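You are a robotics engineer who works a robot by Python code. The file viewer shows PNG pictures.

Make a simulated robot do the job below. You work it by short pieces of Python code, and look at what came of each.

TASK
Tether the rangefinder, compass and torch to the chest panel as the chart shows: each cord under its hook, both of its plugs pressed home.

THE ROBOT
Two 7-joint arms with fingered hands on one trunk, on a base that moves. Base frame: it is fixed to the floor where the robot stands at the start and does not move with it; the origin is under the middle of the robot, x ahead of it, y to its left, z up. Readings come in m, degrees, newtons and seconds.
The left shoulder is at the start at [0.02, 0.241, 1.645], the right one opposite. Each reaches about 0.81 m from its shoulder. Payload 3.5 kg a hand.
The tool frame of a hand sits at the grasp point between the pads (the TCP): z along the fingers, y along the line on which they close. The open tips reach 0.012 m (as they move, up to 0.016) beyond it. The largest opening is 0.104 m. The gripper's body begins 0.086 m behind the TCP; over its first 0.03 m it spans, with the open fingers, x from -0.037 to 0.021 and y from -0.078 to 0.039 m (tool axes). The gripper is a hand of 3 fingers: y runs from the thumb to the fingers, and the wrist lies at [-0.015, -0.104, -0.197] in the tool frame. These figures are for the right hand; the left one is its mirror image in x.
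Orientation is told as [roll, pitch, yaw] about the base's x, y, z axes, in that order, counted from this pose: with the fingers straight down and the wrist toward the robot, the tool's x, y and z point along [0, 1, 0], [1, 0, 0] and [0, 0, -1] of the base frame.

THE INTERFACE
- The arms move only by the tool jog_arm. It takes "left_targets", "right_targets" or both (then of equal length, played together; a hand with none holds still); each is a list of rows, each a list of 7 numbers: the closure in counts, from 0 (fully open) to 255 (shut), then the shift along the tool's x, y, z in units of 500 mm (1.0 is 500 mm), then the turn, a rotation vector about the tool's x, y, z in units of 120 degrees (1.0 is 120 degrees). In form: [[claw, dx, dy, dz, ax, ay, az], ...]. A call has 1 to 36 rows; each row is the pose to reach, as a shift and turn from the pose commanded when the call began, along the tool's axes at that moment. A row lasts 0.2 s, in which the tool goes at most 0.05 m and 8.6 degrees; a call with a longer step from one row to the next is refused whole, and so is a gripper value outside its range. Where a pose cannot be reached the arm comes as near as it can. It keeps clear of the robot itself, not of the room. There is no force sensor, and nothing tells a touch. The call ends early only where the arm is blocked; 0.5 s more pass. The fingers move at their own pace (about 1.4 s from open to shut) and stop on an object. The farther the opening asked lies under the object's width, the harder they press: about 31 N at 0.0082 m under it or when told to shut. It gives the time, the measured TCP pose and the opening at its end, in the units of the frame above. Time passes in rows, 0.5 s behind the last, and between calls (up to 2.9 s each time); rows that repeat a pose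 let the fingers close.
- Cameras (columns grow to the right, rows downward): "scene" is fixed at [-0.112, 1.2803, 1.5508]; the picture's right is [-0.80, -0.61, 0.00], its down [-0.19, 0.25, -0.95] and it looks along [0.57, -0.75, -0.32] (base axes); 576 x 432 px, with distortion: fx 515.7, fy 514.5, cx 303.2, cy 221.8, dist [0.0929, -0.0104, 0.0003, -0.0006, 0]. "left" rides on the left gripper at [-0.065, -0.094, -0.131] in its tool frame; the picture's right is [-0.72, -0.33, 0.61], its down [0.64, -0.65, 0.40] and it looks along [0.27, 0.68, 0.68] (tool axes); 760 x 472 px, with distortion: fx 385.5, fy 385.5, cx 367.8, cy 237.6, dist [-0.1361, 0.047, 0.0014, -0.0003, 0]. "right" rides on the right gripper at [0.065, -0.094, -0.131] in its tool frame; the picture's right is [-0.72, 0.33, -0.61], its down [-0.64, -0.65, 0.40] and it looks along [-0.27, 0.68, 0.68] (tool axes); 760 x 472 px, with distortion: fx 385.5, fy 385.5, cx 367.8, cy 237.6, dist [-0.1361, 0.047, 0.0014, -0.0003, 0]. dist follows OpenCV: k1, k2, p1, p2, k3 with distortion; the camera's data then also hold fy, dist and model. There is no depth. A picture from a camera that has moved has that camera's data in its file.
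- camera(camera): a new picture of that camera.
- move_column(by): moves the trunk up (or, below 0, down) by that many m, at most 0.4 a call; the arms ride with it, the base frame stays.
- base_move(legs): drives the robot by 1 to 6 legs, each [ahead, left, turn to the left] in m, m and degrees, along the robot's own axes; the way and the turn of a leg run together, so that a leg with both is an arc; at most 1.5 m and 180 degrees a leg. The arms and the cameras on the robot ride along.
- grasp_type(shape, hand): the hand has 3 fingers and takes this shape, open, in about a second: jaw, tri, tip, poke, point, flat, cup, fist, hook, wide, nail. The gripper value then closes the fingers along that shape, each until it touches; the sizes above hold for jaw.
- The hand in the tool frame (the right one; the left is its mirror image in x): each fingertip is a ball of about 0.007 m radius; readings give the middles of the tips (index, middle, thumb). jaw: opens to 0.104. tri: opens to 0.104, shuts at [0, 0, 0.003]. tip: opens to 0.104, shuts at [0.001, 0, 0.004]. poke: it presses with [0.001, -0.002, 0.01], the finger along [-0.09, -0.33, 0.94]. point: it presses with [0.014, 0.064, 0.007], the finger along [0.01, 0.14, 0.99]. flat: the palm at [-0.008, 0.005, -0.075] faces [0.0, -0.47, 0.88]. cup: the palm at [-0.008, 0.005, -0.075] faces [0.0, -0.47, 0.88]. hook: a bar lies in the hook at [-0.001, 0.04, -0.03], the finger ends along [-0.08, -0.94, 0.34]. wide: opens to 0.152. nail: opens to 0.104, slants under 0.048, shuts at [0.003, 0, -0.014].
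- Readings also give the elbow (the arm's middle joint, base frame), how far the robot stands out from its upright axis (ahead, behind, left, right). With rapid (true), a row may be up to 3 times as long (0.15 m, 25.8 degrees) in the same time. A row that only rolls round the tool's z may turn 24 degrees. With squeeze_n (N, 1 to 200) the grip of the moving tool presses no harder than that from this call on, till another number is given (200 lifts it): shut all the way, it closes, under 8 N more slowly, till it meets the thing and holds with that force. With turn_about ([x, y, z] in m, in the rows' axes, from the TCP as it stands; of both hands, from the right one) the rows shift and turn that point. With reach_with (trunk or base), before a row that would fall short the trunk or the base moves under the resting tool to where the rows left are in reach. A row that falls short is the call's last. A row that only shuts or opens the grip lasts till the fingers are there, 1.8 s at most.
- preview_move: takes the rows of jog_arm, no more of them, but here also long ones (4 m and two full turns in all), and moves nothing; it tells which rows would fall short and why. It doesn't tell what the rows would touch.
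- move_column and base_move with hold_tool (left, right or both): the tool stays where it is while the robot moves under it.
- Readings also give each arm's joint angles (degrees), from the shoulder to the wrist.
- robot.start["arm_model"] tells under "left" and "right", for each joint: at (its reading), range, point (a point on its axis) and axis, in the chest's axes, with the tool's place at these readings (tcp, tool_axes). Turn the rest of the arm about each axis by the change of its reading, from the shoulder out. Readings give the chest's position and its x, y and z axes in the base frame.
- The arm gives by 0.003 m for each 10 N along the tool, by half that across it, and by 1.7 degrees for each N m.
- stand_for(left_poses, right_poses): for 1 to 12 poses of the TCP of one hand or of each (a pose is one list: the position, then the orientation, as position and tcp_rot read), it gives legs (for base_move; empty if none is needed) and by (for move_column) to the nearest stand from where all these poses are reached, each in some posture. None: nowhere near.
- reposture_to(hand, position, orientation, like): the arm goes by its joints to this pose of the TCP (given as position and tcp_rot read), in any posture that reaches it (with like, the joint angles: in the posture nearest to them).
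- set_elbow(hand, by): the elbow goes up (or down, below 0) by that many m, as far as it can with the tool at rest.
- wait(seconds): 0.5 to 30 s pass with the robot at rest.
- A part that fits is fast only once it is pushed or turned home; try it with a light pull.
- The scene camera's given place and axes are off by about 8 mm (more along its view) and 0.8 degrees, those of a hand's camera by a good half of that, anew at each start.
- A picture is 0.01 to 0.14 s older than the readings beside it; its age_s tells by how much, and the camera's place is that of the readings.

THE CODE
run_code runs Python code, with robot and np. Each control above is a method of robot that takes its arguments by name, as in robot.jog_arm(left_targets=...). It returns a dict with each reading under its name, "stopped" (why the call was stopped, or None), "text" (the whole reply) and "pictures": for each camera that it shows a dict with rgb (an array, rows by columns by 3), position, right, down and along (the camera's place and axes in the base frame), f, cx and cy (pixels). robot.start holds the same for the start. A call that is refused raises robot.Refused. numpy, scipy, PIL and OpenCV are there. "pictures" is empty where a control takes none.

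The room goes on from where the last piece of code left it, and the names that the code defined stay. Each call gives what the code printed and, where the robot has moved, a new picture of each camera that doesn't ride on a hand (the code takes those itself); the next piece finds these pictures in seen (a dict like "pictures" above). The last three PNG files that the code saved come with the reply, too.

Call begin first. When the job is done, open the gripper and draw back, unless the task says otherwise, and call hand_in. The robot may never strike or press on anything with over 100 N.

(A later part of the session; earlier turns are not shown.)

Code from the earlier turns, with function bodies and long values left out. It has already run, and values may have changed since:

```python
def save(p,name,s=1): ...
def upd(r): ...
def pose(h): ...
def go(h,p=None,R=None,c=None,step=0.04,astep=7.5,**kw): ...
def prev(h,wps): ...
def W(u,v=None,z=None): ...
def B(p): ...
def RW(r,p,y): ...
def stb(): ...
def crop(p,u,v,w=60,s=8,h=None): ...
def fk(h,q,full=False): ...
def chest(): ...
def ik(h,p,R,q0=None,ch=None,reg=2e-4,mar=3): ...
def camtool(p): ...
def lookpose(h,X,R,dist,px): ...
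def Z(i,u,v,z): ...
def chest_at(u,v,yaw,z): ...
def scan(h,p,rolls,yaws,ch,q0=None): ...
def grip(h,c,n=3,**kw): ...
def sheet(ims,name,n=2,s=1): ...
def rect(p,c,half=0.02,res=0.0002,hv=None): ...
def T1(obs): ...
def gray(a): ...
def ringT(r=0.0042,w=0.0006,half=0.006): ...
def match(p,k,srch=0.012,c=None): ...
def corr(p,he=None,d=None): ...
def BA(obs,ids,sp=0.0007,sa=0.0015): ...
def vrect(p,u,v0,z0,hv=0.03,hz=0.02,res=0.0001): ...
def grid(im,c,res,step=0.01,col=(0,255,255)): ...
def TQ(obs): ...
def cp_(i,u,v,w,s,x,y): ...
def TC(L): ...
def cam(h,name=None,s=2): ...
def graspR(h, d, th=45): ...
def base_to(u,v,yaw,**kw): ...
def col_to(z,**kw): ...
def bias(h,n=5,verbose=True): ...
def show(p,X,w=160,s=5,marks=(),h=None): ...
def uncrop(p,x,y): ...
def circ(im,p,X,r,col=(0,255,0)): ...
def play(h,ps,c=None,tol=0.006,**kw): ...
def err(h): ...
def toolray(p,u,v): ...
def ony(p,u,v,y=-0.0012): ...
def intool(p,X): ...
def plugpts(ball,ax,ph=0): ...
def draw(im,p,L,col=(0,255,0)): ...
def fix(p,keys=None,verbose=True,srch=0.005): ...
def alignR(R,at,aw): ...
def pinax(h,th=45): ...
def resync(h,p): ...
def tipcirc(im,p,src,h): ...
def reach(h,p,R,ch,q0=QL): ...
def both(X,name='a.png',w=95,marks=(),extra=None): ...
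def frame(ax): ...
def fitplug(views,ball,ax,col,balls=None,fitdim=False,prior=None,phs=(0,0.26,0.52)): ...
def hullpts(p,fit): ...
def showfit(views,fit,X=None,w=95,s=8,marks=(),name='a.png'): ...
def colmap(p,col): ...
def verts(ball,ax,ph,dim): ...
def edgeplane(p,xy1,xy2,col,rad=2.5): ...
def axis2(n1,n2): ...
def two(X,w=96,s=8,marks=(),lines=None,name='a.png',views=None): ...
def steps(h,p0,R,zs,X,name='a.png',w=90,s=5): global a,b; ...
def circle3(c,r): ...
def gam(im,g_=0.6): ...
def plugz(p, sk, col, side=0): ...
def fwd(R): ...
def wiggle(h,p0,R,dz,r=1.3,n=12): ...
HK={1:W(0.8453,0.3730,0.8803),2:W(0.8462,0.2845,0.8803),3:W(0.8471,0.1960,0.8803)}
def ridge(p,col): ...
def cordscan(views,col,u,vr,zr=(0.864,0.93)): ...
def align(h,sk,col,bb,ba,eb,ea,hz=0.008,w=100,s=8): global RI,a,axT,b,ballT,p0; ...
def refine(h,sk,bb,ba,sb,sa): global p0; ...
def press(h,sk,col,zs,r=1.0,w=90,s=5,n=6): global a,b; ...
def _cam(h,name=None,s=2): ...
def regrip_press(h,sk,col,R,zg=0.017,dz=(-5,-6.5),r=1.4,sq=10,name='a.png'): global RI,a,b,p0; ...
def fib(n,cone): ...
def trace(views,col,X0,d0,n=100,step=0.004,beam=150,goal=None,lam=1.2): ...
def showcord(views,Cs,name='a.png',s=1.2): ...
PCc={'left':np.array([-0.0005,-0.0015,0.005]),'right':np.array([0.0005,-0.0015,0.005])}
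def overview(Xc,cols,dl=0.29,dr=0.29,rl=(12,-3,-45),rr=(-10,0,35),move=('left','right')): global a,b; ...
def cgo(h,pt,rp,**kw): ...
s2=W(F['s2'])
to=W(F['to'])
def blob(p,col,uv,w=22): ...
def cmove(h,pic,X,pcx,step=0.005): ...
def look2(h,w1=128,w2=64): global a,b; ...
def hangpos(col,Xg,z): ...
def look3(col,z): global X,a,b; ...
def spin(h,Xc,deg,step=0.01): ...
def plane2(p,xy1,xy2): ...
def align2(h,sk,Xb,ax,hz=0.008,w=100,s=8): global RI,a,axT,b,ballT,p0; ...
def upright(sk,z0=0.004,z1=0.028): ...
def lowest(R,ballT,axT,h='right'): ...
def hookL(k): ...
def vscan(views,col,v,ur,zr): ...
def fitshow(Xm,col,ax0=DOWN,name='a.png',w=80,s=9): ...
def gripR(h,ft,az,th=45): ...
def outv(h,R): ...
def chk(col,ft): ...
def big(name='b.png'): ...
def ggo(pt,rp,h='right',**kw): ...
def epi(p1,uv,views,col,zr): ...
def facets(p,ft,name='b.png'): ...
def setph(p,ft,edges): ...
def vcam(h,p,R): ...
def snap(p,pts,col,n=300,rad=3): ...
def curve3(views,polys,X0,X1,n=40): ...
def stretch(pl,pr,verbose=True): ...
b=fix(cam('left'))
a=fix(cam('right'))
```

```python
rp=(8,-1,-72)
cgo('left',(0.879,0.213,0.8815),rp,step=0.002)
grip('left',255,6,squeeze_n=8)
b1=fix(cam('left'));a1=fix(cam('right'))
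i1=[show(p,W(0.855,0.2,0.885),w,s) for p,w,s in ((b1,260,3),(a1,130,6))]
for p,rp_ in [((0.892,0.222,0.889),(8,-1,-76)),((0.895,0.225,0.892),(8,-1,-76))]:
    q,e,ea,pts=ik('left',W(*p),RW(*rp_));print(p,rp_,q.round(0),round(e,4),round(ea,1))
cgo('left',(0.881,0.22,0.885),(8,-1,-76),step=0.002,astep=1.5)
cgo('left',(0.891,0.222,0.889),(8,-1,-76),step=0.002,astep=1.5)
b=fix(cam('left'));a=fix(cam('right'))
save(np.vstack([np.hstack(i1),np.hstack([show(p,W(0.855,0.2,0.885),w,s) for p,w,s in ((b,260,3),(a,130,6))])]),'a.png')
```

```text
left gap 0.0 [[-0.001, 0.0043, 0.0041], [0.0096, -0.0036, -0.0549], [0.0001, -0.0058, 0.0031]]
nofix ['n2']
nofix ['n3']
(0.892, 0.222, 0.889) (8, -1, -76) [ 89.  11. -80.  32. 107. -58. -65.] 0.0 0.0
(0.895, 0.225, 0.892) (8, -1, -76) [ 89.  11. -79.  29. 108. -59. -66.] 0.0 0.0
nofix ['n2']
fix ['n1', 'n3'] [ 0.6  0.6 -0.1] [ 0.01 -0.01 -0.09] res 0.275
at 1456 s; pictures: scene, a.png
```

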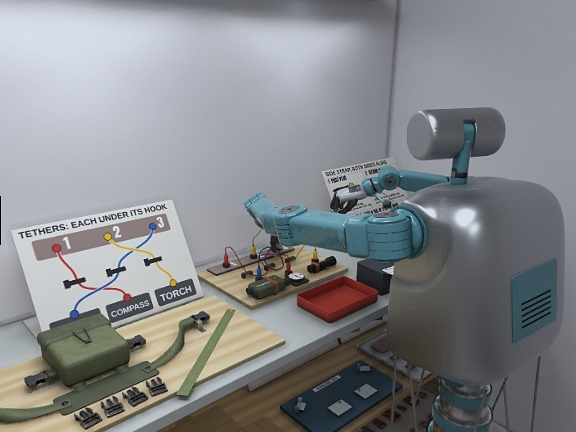

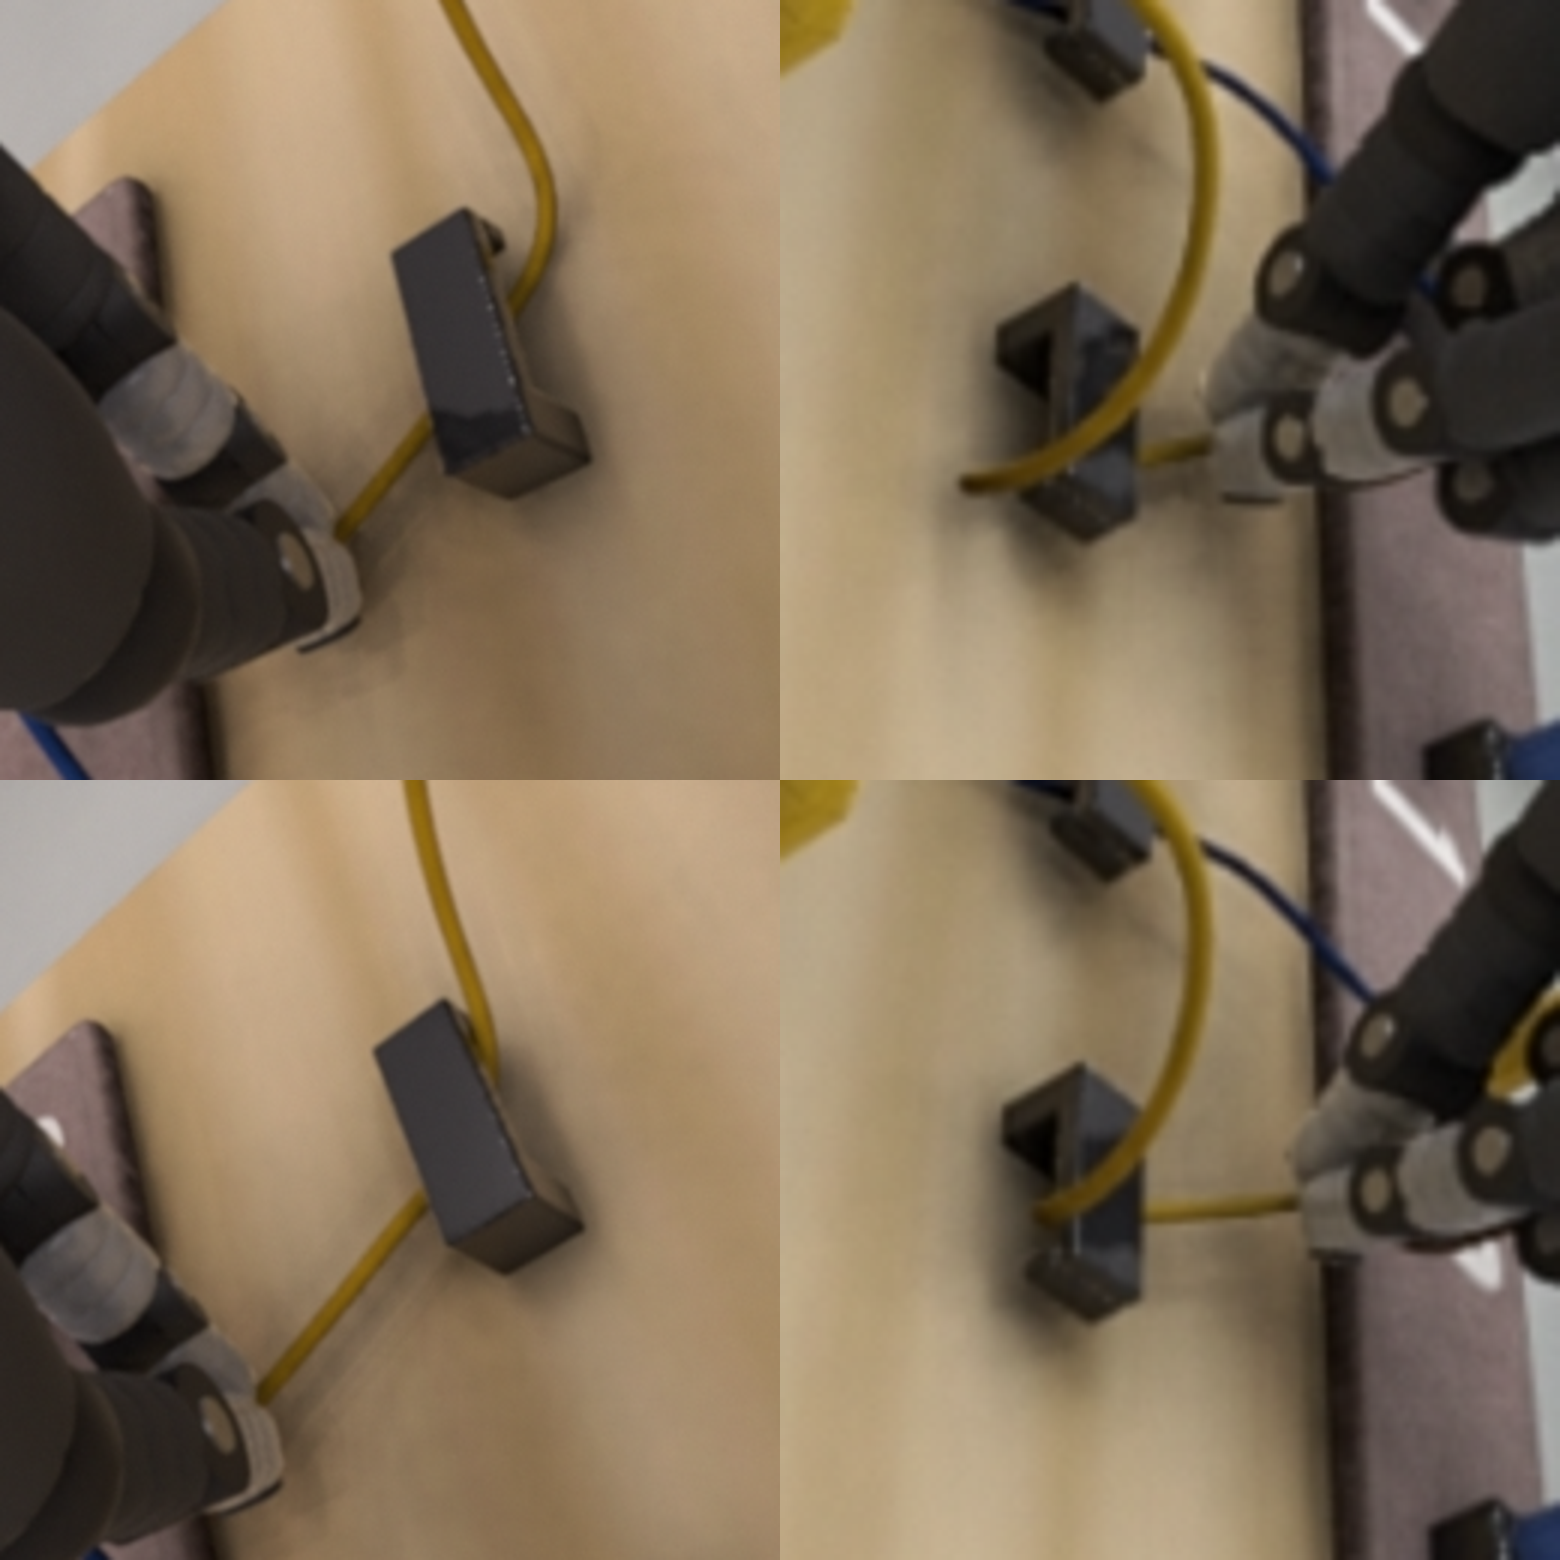

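```python
cgo('left',(0.888,0.226,0.912),(4,-1,-72),step=0.002,astep=1.5)
b1=fix(cam('left'));a1=fix(cam('right'))
i1=[show(p,W(0.86,0.2,0.89),w,s) for p,w,s in ((b1,260,3),(a1,130,6))]
cgo('left',(0.886,0.222,0.906),(4,-1,-72),step=0.002,astep=1.5)
grip('left',232,4);grip('left',205,3);upd(robot.wait(seconds=0.5))
b=fix(cam('left'));a=fix(cam('right'))
save(np.vstack([np.hstack(i1),np.hstack([show(p,W(0.86,0.2,0.89),w,s) for p,w,s in ((b,260,3),(a,130,6))])]),'a.png');save(np.hstack([b['rgb'],a['rgb']]),'c.png')
```

```text
nofix ['n2']
fix ['n1', 'n2', 'n3'] [0.3 0.6 0.1] [ 0.   -0.01 -0.03] res 0.175
left gap 0.0093 [[-0.0003, 0.0121, 0.0039], [0.0095, -0.0036, -0.047], [-0.0003, -0.0125, 0.0033]]
left gap 0.0181 [[0.0002, 0.0178, 0.0046], [0.0095, -0.0036, -0.047], [0.0002, -0.0175, 0.0036]]
nofix ['n2']
nofix ['n3']
at 1467 s; pictures: scene, a.png, c.png
```

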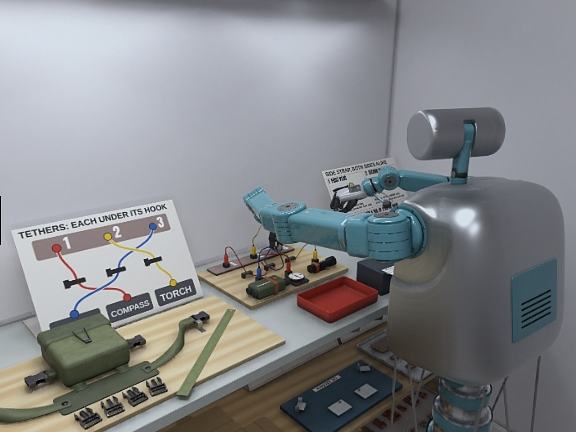

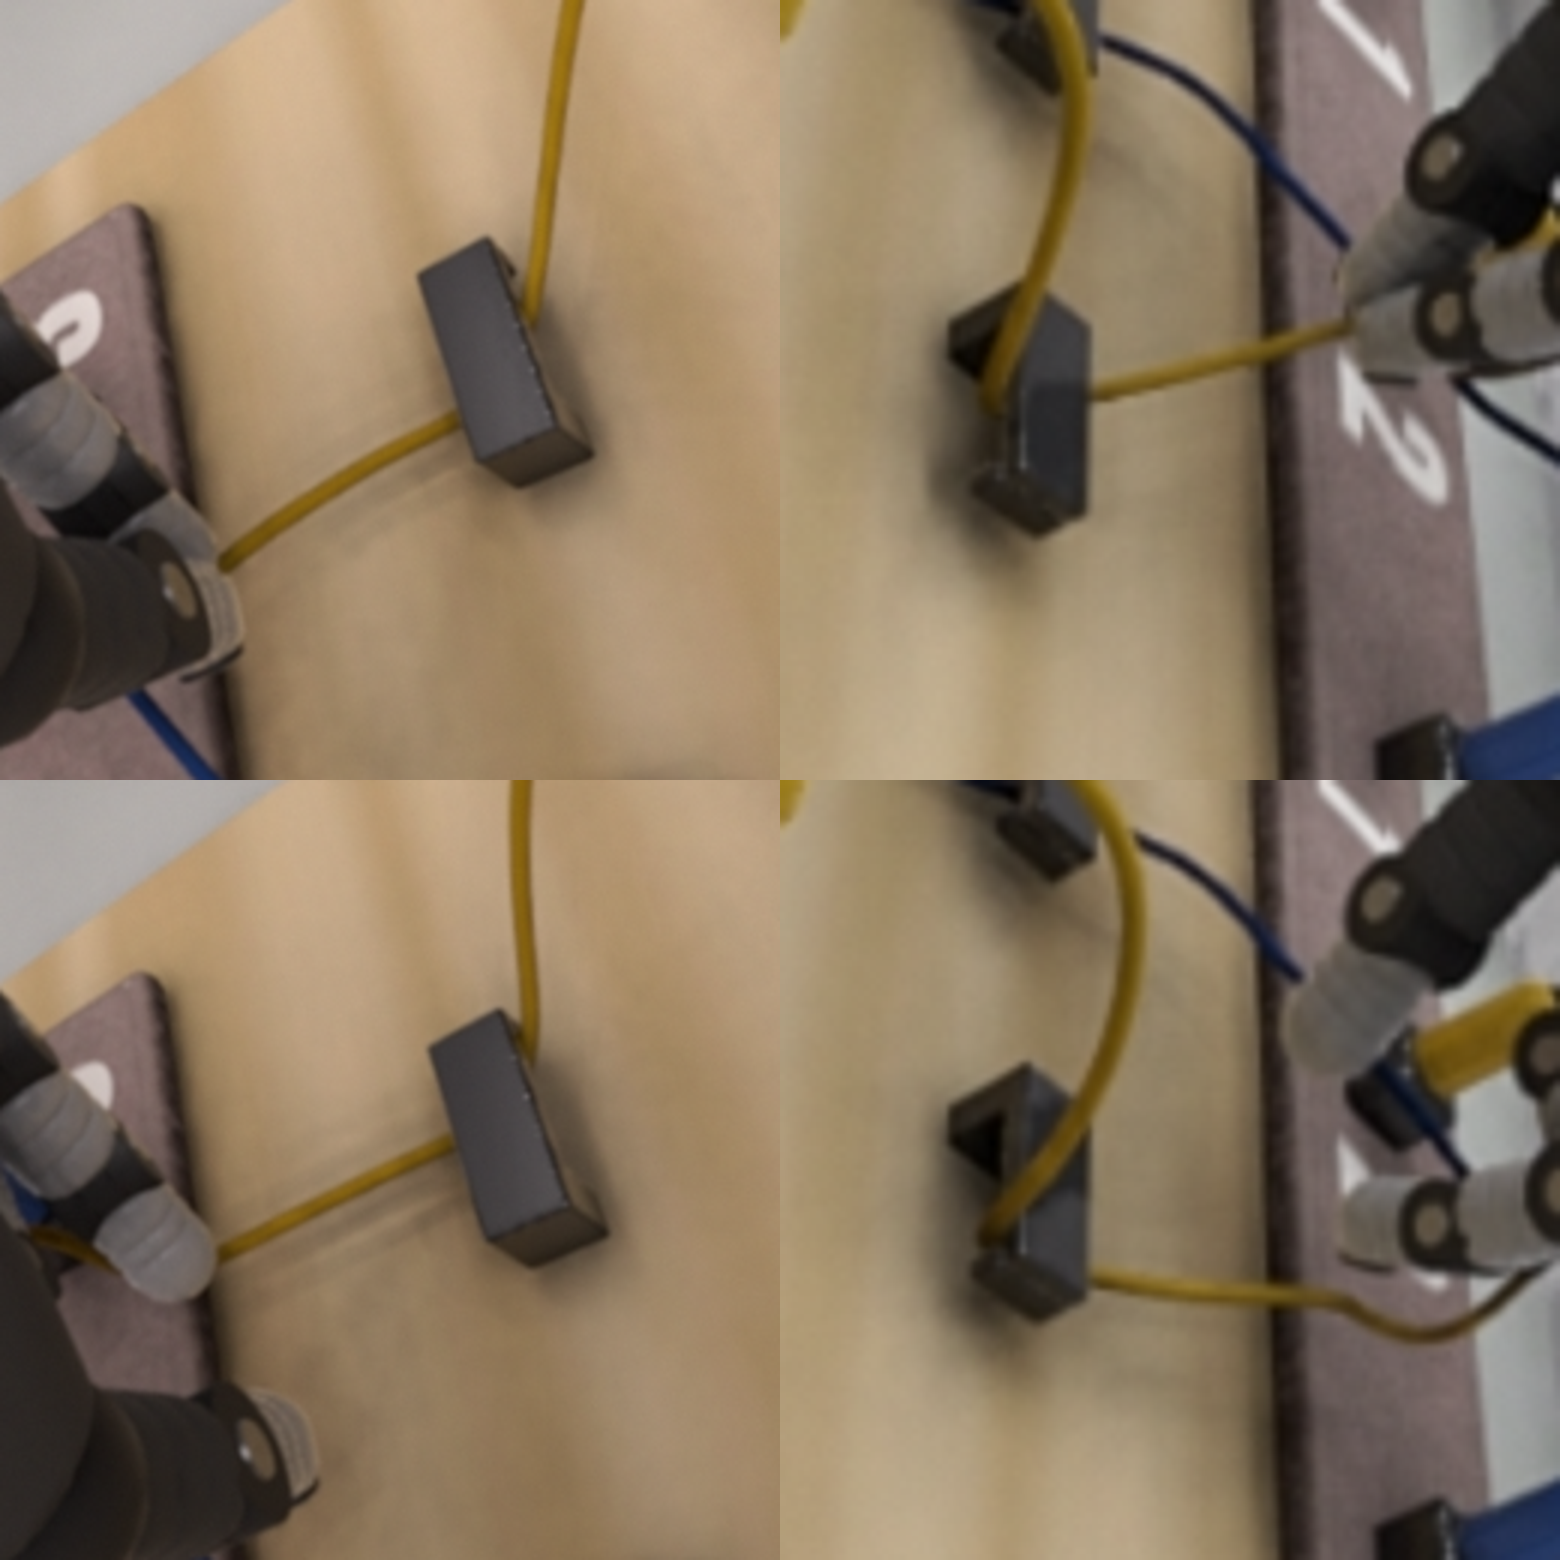

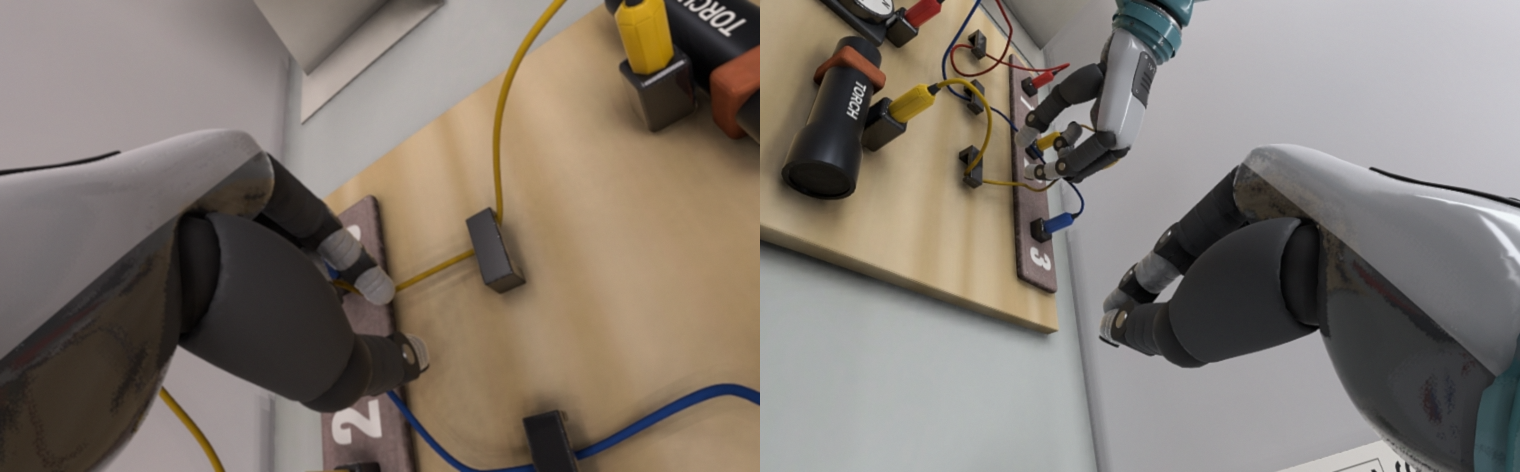

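```python
cgo('left',(0.866,0.228,0.935),(8,-1,-70),step=0.004)
cgo('left',(0.85,0.24,1.03),(12,-3,-65),step=0.01)
Xc=W(0.86,0.22,0.90)
RV=RW(20,-5,-60);pV=lookpose('left',Xc,RV,0.30,(565,230));print(B(pV))
go('left',pV,RV,step=0.02)
RV2=RW(-18,-14,56);pV2=lookpose('right',Xc,RV2,0.29,(200,200));print(B(pV2))
t2=prev('right',[(pV2,RV2)]).split('\n')[0];print(t2)
if 'every' in t2: go('right',pV2,RV2,step=0.02,astep=5)
upd(robot.wait(seconds=2))
b=fix(cam('left'));a=fix(cam('right'));save(np.hstack([b['rgb'],a['rgb']]),'c.png');stb()
save(np.hstack([show(p,HK[3],w,s) for p,w,s in ((b,110,7),(a,110,7))]),'a.png')
```

```text
[0.8552 0.3    1.0541]
[0.852  0.1064 1.0137]
every row is in reach
fix ['n1', 'n2', 'n3'] [-0.1 -0.3 -1.3] [-0.03  0.02  0.05] res 0.15
fix ['n1', 'n3'] [ 0.1  0.1 -0.7] [-0.01  0.01 -0.03] res 0.1
left B [0.8553 0.3002 1.0524] [ 20.   -5.1 -60.1] gap 0.0181 tip q [108.6, 42.4, -91.0, 85.5, 87.9, -50.5, -16.3] elb [0.541 0.563 1.199]
right B [0.852  0.1067 1.011 ] [-18.1 -13.8  56. ] gap 0.0 tip q [92.2, 22.3, -76.5, 79.8, 66.3, -47.5, -3.2] elb [ 0.542 -0.19   1.134]
t 1478.8 base [0.1946 0.1628] -4.0 chest [0.2539 0.1583 1.1649] [0.9535, -0.2539, -0.1626] [-0.26, 0.494] [0.682, 0.24, 0.488, 0.401]
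at 1479 s; pictures: scene, c.png, a.png
```

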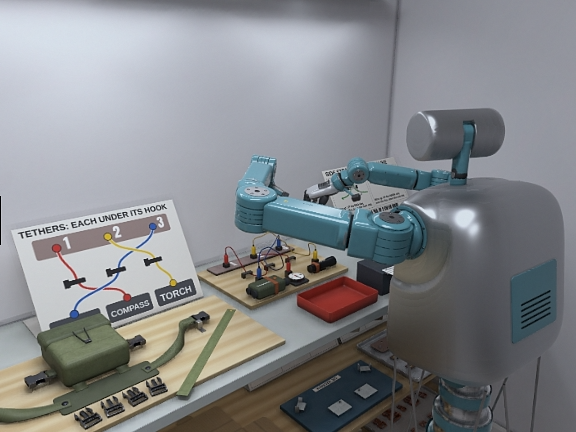

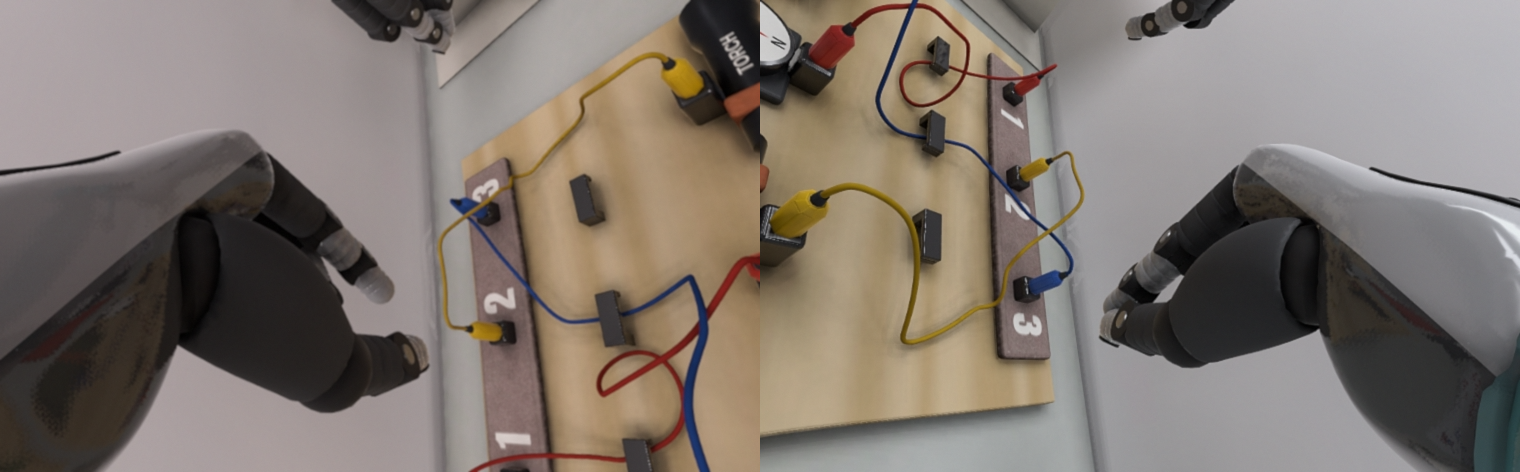

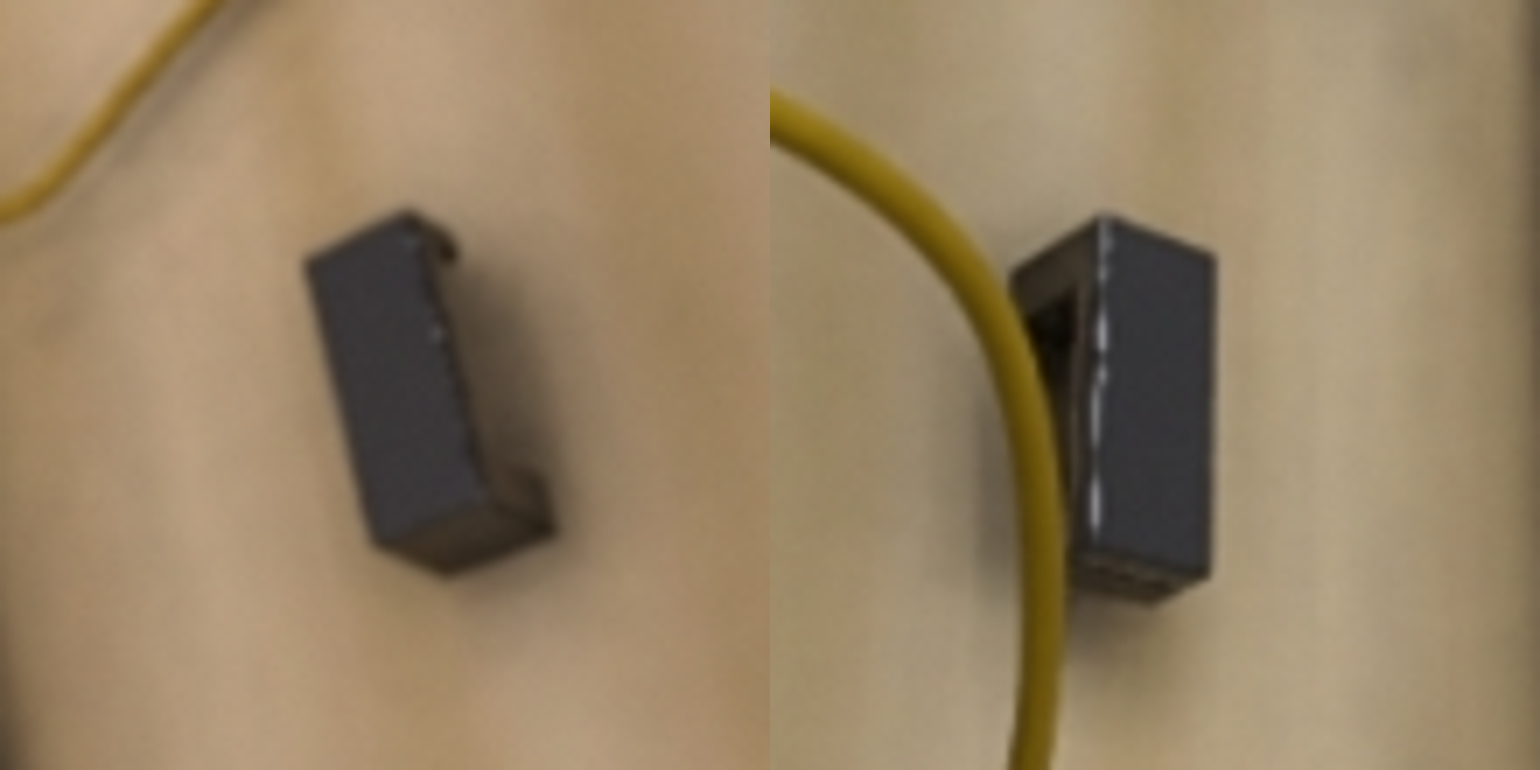

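```python
PL=snap(b,[(664,58),(652,55),(630,65),(605,82),(586,95),(582,103),(582,113),(574,127),(552,150),(533,172),(520,177),(511,180),(495,194),(470,212),(448,228),(440,245),(443,280),(446,310),(450,325),(458,328),(466,328)],'yellow',rad=2)
PR=snap(a,[(66,194),(82,187),(100,186),(125,196),(148,217),(158,250),(155,285),(148,315),(143,335),(148,343),(165,339),(192,326),(218,309),(237,303),(243,285),(250,266),(272,245),(298,224),(318,207),(322,195),(315,172),(310,156),(302,155),(294,159)],'yellow',rad=2)
X,s_=curve3([b,a],[PL,PR],to+[0,0,0.039],s2+[0,0,0.039])
for x,s0 in zip(X,s_): print(round(s0,3),B(x).round(4))
ims=[draw(show(p,W(0.86,0.2,0.91),w,s),p,[X]) for p,w,s in ((b,300,2),(a,300,2))];save(np.hstack(ims),'a.png')
```

```text
0.0 [0.7604 0.165  0.9417]
0.01 [0.7689 0.1655 0.9462]
0.019 [0.7784 0.1652 0.9451]
0.029 [0.7874 0.1636 0.9424]
0.038 [0.7954 0.1602 0.9382]
0.048 [0.8016 0.1556 0.9326]
0.058 [0.8069 0.1509 0.9261]
0.067 [0.8115 0.1464 0.919 ]
0.077 [0.8155 0.1418 0.9116]
0.086 [0.819  0.1369 0.9041]
0.096 [0.8222 0.1322 0.8964]
0.106 [0.8253 0.128  0.8883]
0.115 [0.8294 0.1247 0.8803]
0.125 [0.8357 0.1234 0.8732]
0.134 [0.8445 0.1247 0.8699]
0.144 [0.8533 0.1284 0.8702]
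0.153 [0.8619 0.1327 0.871 ]
0.163 [0.8701 0.1375 0.8717]
0.173 [0.8778 0.1432 0.8726]
0.182 [0.8853 0.1485 0.8753]
0.192 [0.8928 0.1515 0.8805]
0.201 [0.8984 0.155  0.8874]
0.211 [0.8958 0.1604 0.8947]
0.22 [0.8919 0.166  0.9015]
0.23 [0.8893 0.1719 0.9085]
0.239 [0.8914 0.1782 0.9153]
0.249 [0.8956 0.1843 0.9215]
0.259 [0.9007 0.19   0.9272]
0.268 [0.906  0.1954 0.9332]
0.278 [0.9109 0.2009 0.9393]
0.287 [0.9156 0.2066 0.9455]
0.297 [0.9198 0.2129 0.9513]
0.306 [0.9228 0.221  0.9554]
0.316 [0.9244 0.2303 0.9554]
0.326 [0.9252 0.2396 0.9532]
0.335 [0.9263 0.2489 0.9509]
0.345 [0.928  0.2581 0.949 ]
0.354 [0.9307 0.2671 0.947 ]
0.364 [0.9339 0.2753 0.9433]
0.373 [0.9354 0.2815 0.9362]
at 1479 s; pictures: a.png
```

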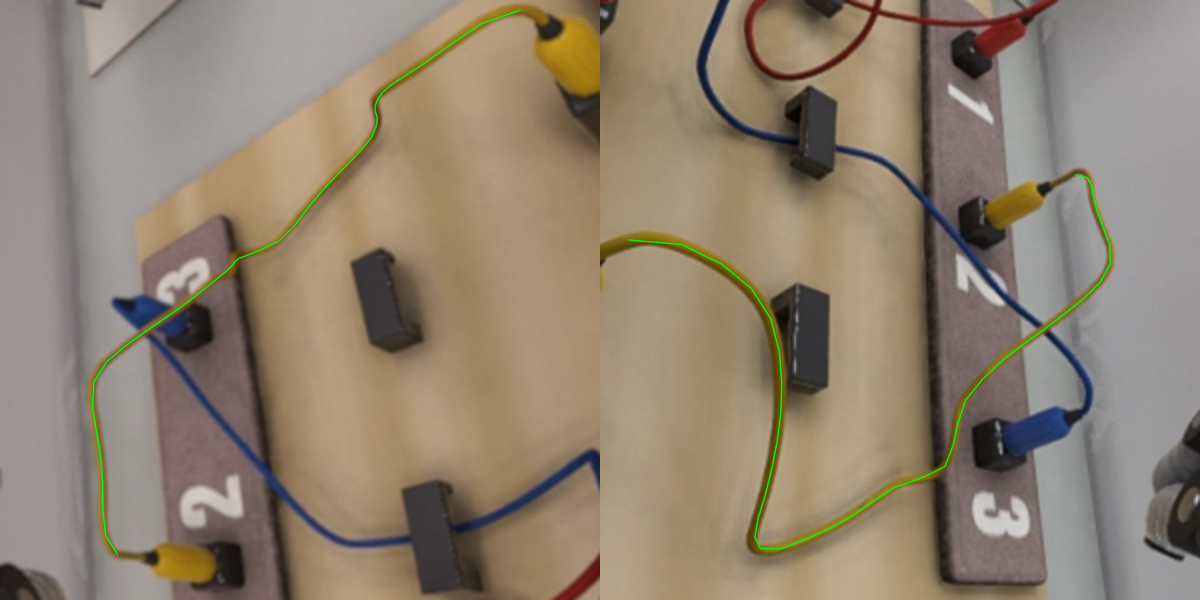

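```python
go('right',W(0.815,0.02,1.0),RW(-22,-20,62),step=0.02)
pt=B(X[19]);rp=(8,-5,-62);print(pt)
grip('left',208,2)
cgo('left',pt+[-0.005,0.01,0.14],rp,step=0.02);cgo('left',pt+[0,0,0.07],rp,step=0.01);cgo('left',pt+[0,0,0.018],rp,step=0.006)
b=fix(cam('left'));a=fix(cam('right'))
ims=[tipcirc(draw(show(p,W(*pt)+[0,0,0.005],w,s,[W(*pt)]),p,[X]),p,b,'left') for p,w,s in ((b,150,5),(a,125,6))];save(np.hstack(ims),'a.png')
```

```text
[0.8853 0.1485 0.8753]
left gap 0.0181 [[0.0002, 0.0178, 0.0046], [0.0095, -0.0036, -0.047], [0.0002, -0.0175, 0.0036]]
nofix []
nofix ['n1']
at 1491 s; pictures: scene, a.png
```

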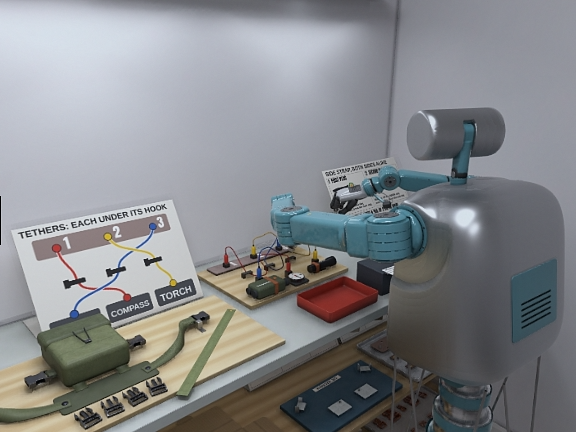

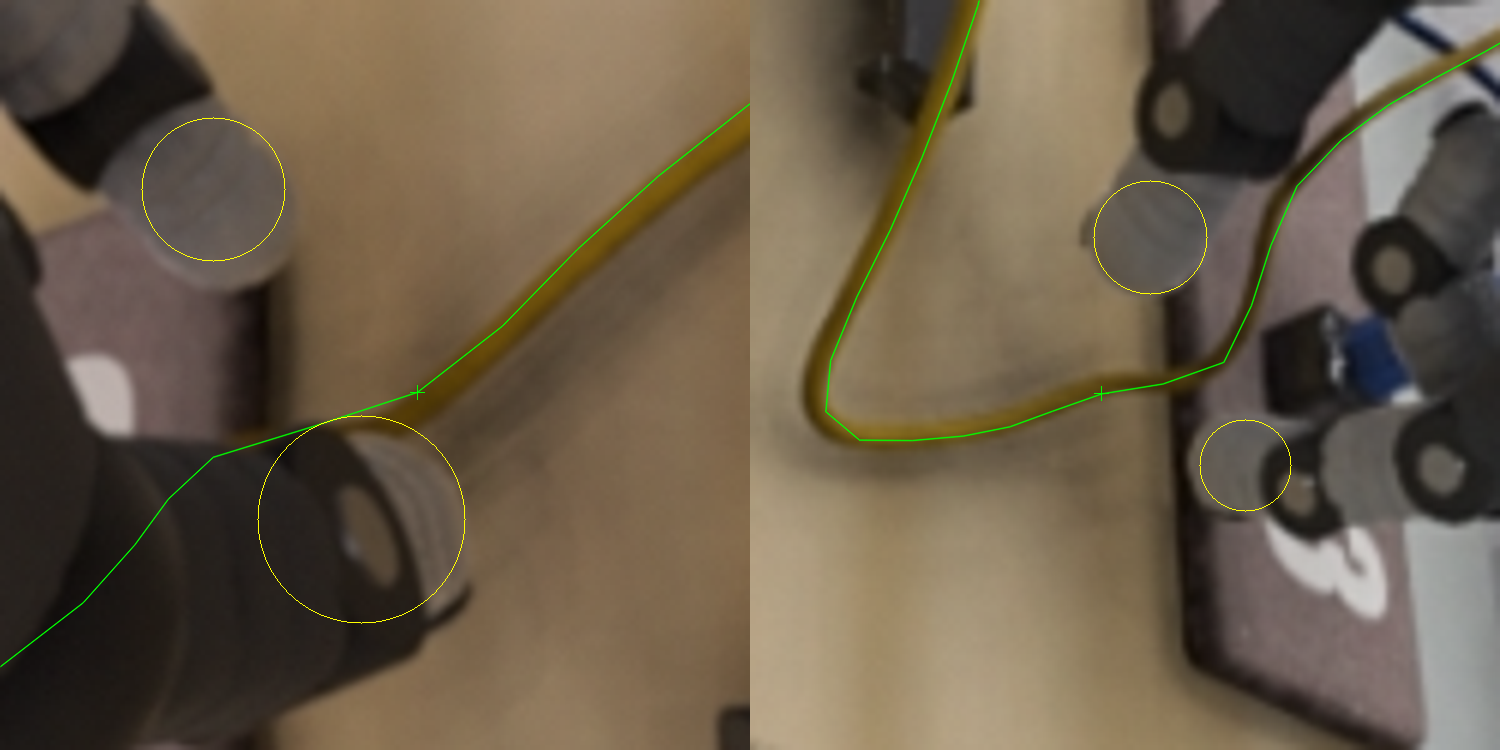

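```python
pt=np.array([0.8828,0.149,0.8735])
cgo('left',pt,rp,step=0.004);print(err('left'))
grip('left',255,6,squeeze_n=8)
b1=fix(cam('left'));a1=fix(cam('right'))
i1=[show(p,W(0.87,0.15,0.885),w,s) for p,w,s in ((b1,200,3),(a1,120,5))]
cgo('left',(0.88,0.165,0.905),rp,step=0.004)
b=fix(cam('left'));a=fix(cam('right'))
save(np.vstack([np.hstack(i1),np.hstack([show(p,W(0.87,0.16,0.90),w,s) for p,w,s in ((b,200,3),(a,120,5))])]),'a.png')
```

```text
[-0.3  0.7  1.3]
left gap 0.0 [[-0.0014, 0.004, 0.0037], [0.009, -0.0027, -0.0544], [0.001, -0.0072, 0.0044]]
nofix []
fix ['n1', 'n3'] [ 0.5 -0.4  0.1] [ 0.04 -0.02 -0.07] res 0.2
nofix []
fix ['n1', 'n3'] [ 0.2 -0.9 -1.3] [-0.04  0.02 -0.05] res 0.1
at 1500 s; pictures: scene, a.png
```

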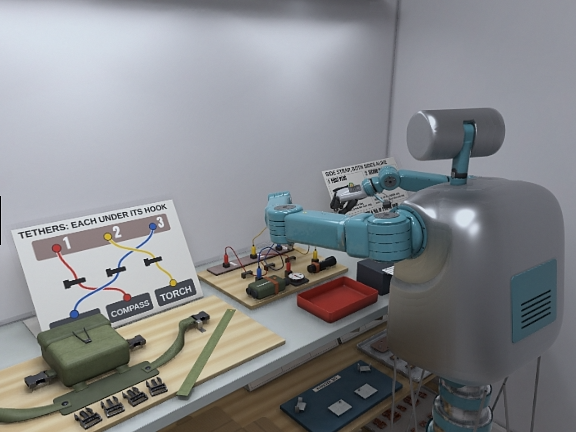

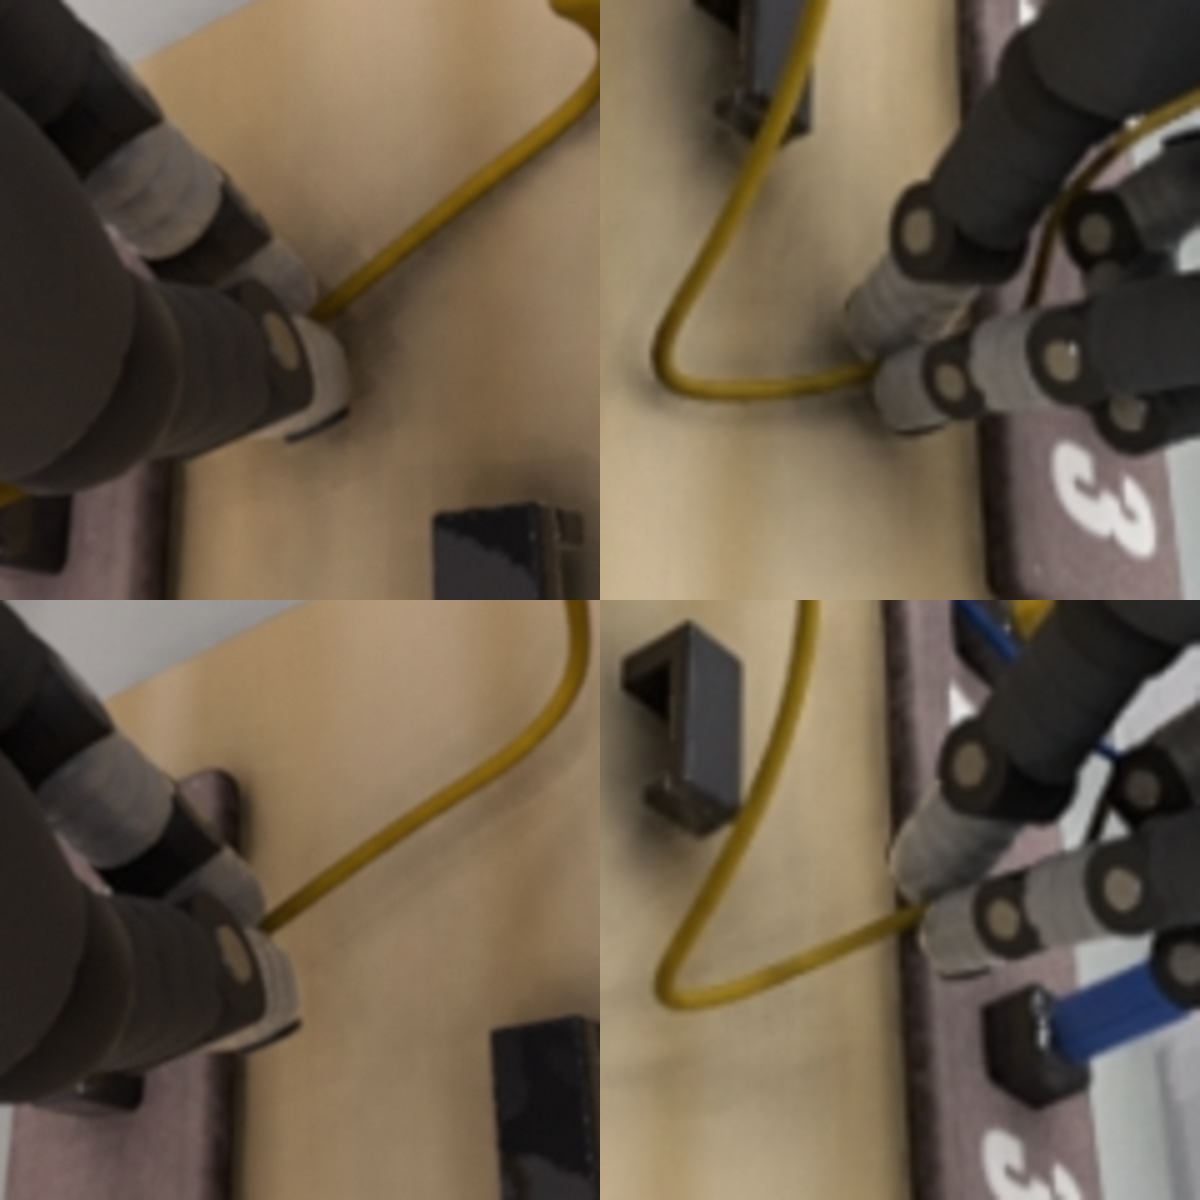

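```python
ok=cgo('left',(0.876,0.18,0.935),rp,step=0.006)
ok=ok and cgo('left',(0.866,0.25,0.94),(8,-5,-58),step=0.006)
b1=fix(cam('left'));a1=fix(cam('right'))
ok=ok and cgo('left',(0.858,0.29,0.945),(8,-5,-55),step=0.005)
upd(robot.wait(seconds=1))
b=fix(cam('left'));a=fix(cam('right'));save(np.vstack([np.hstack([b1['rgb'],a1['rgb']]),np.hstack([b['rgb'],a['rgb']])]),'c.png');stb()
```

```text
nofix ['n3']
fix ['n2', 'n3'] [ 0.2 -1.  -1.2] [-0.04  0.03 -0.03] res 0.075
nofix ['n3']
fix ['n1', 'n2', 'n3'] [ 0.2 -1.  -1.2] [-0.04  0.03 -0.04] res 0.05
left B [0.8593 0.2894 0.9477] [  7.9  -4.9 -55.2] gap 0.0 tip q [96.2, 38.8, -90.5, 76.7, 92.0, -44.7, -17.3] elb [0.555 0.546 1.15 ]
right B [0.8141 0.0188 0.9988] [-21.8 -19.8  61.9] gap 0.0 tip q [85.0, 42.7, -74.2, 96.4, 71.7, -37.0, -14.0] elb [ 0.478 -0.28   1.114]
t 1510.5 base [0.1946 0.1628] -4.0 chest [0.2542 0.1588 1.1673] [0.9537, -0.254, -0.1611] [-0.26, 0.494] [0.687, 0.24, 0.472, 0.496]
at 1511 s; pictures: scene, c.png
```

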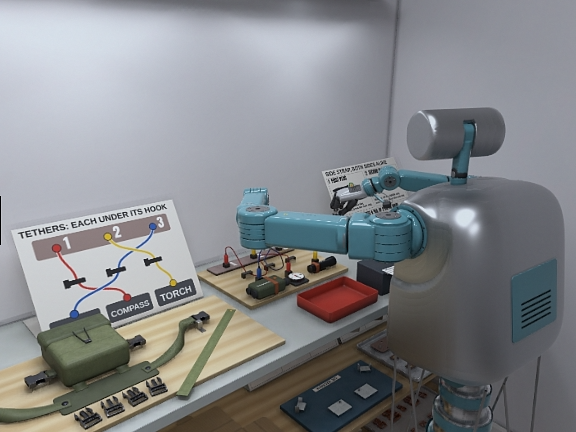

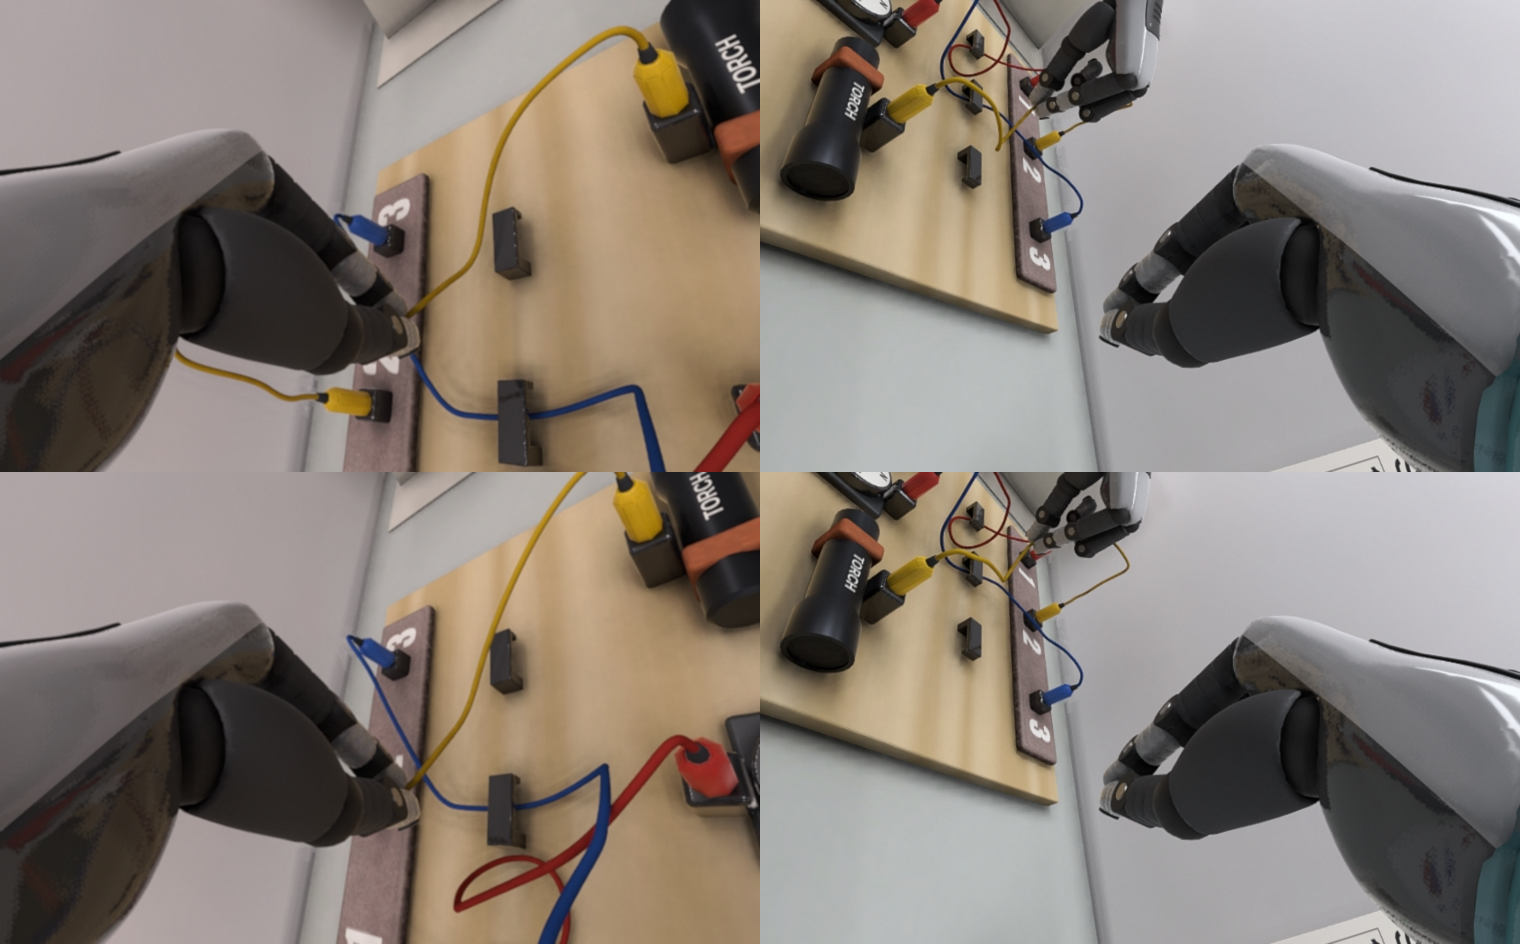

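```python
ok=cgo('left',(0.851,0.308,0.955),(8,-5,-52),step=0.004)
upd(robot.wait(seconds=6));b1=fix(cam('left'));a1=fix(cam('right'))
ok=ok and cgo('left',(0.868,0.235,0.925),(8,-5,-60),step=0.006)
grip('left',232,4);grip('left',190,3);upd(robot.wait(seconds=2))
b=fix(cam('left'));a=fix(cam('right'));save(np.vstack([np.hstack([b1['rgb'],a1['rgb']]),np.hstack([b['rgb'],a['rgb']])]),'c.png')
```

```text
nofix ['n1']
fix ['n1', 'n2', 'n3'] [ 0.1 -0.9 -1.1] [-0.05  0.03 -0.03] res 0.05
left gap 0.0102 [[-0.0014, 0.012, 0.0041], [0.0094, -0.0031, -0.0476], [0.0, -0.0126, 0.0036]]
left gap 0.0261 [[0.0001, 0.0196, 0.004], [0.0094, -0.0031, -0.0476], [0.0005, -0.0205, 0.0033]]
nofix ['n3']
fix ['n2', 'n3'] [-0.3 -1.2 -0.9] [-0.06  0.04  0.02] res 0.225
at 1530 s; pictures: scene, c.png
```

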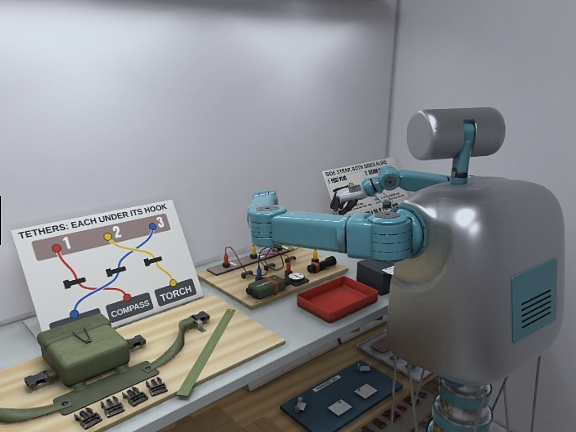

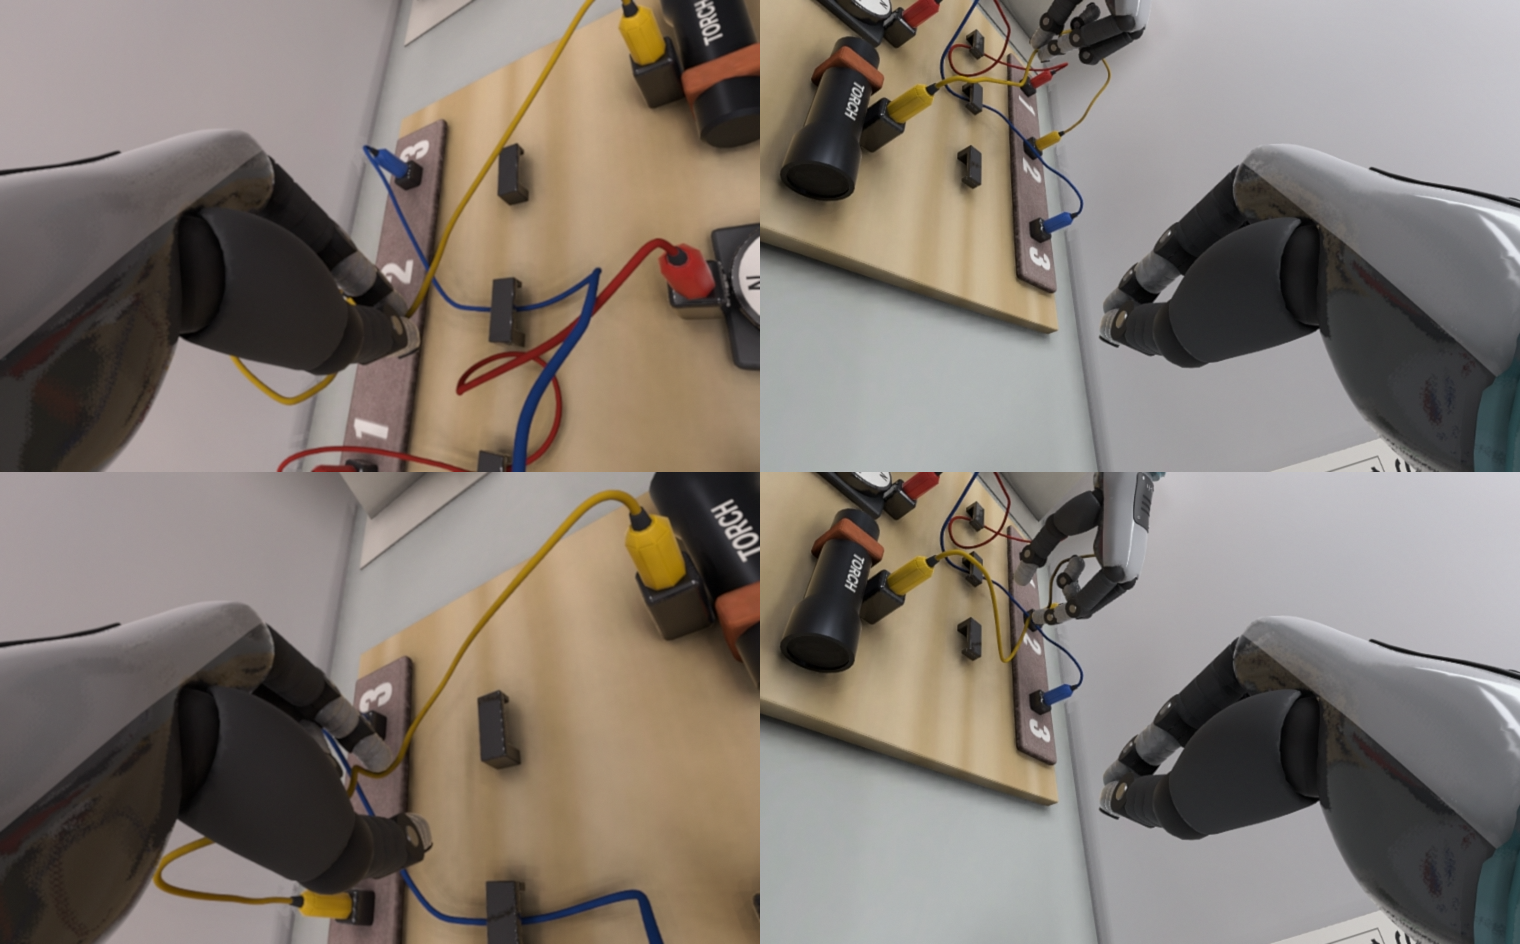

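```python
cgo('left',(0.855,0.232,0.96),(8,-5,-60),step=0.005)
cgo('left',(0.835,0.235,1.04),(10,-5,-60),step=0.008)
go('left',pV,RV,step=0.02)
go('right',pV2,RV2,step=0.02,astep=5)
upd(robot.wait(seconds=2))
b=fix(cam('left'));a=fix(cam('right'));save(np.hstack([b['rgb'],a['rgb']]),'c.png')
```

```text
fix ['n1', 'n2', 'n3'] [ 0.2 -0.4  0. ] [-0.07  0.01  0.06] res 0.25
fix ['n1', 'n3'] [-0.1  0.   0.3] [ 0.07 -0.01 -0.03] res 0.175
at 1543 s; pictures: scene, c.png
```

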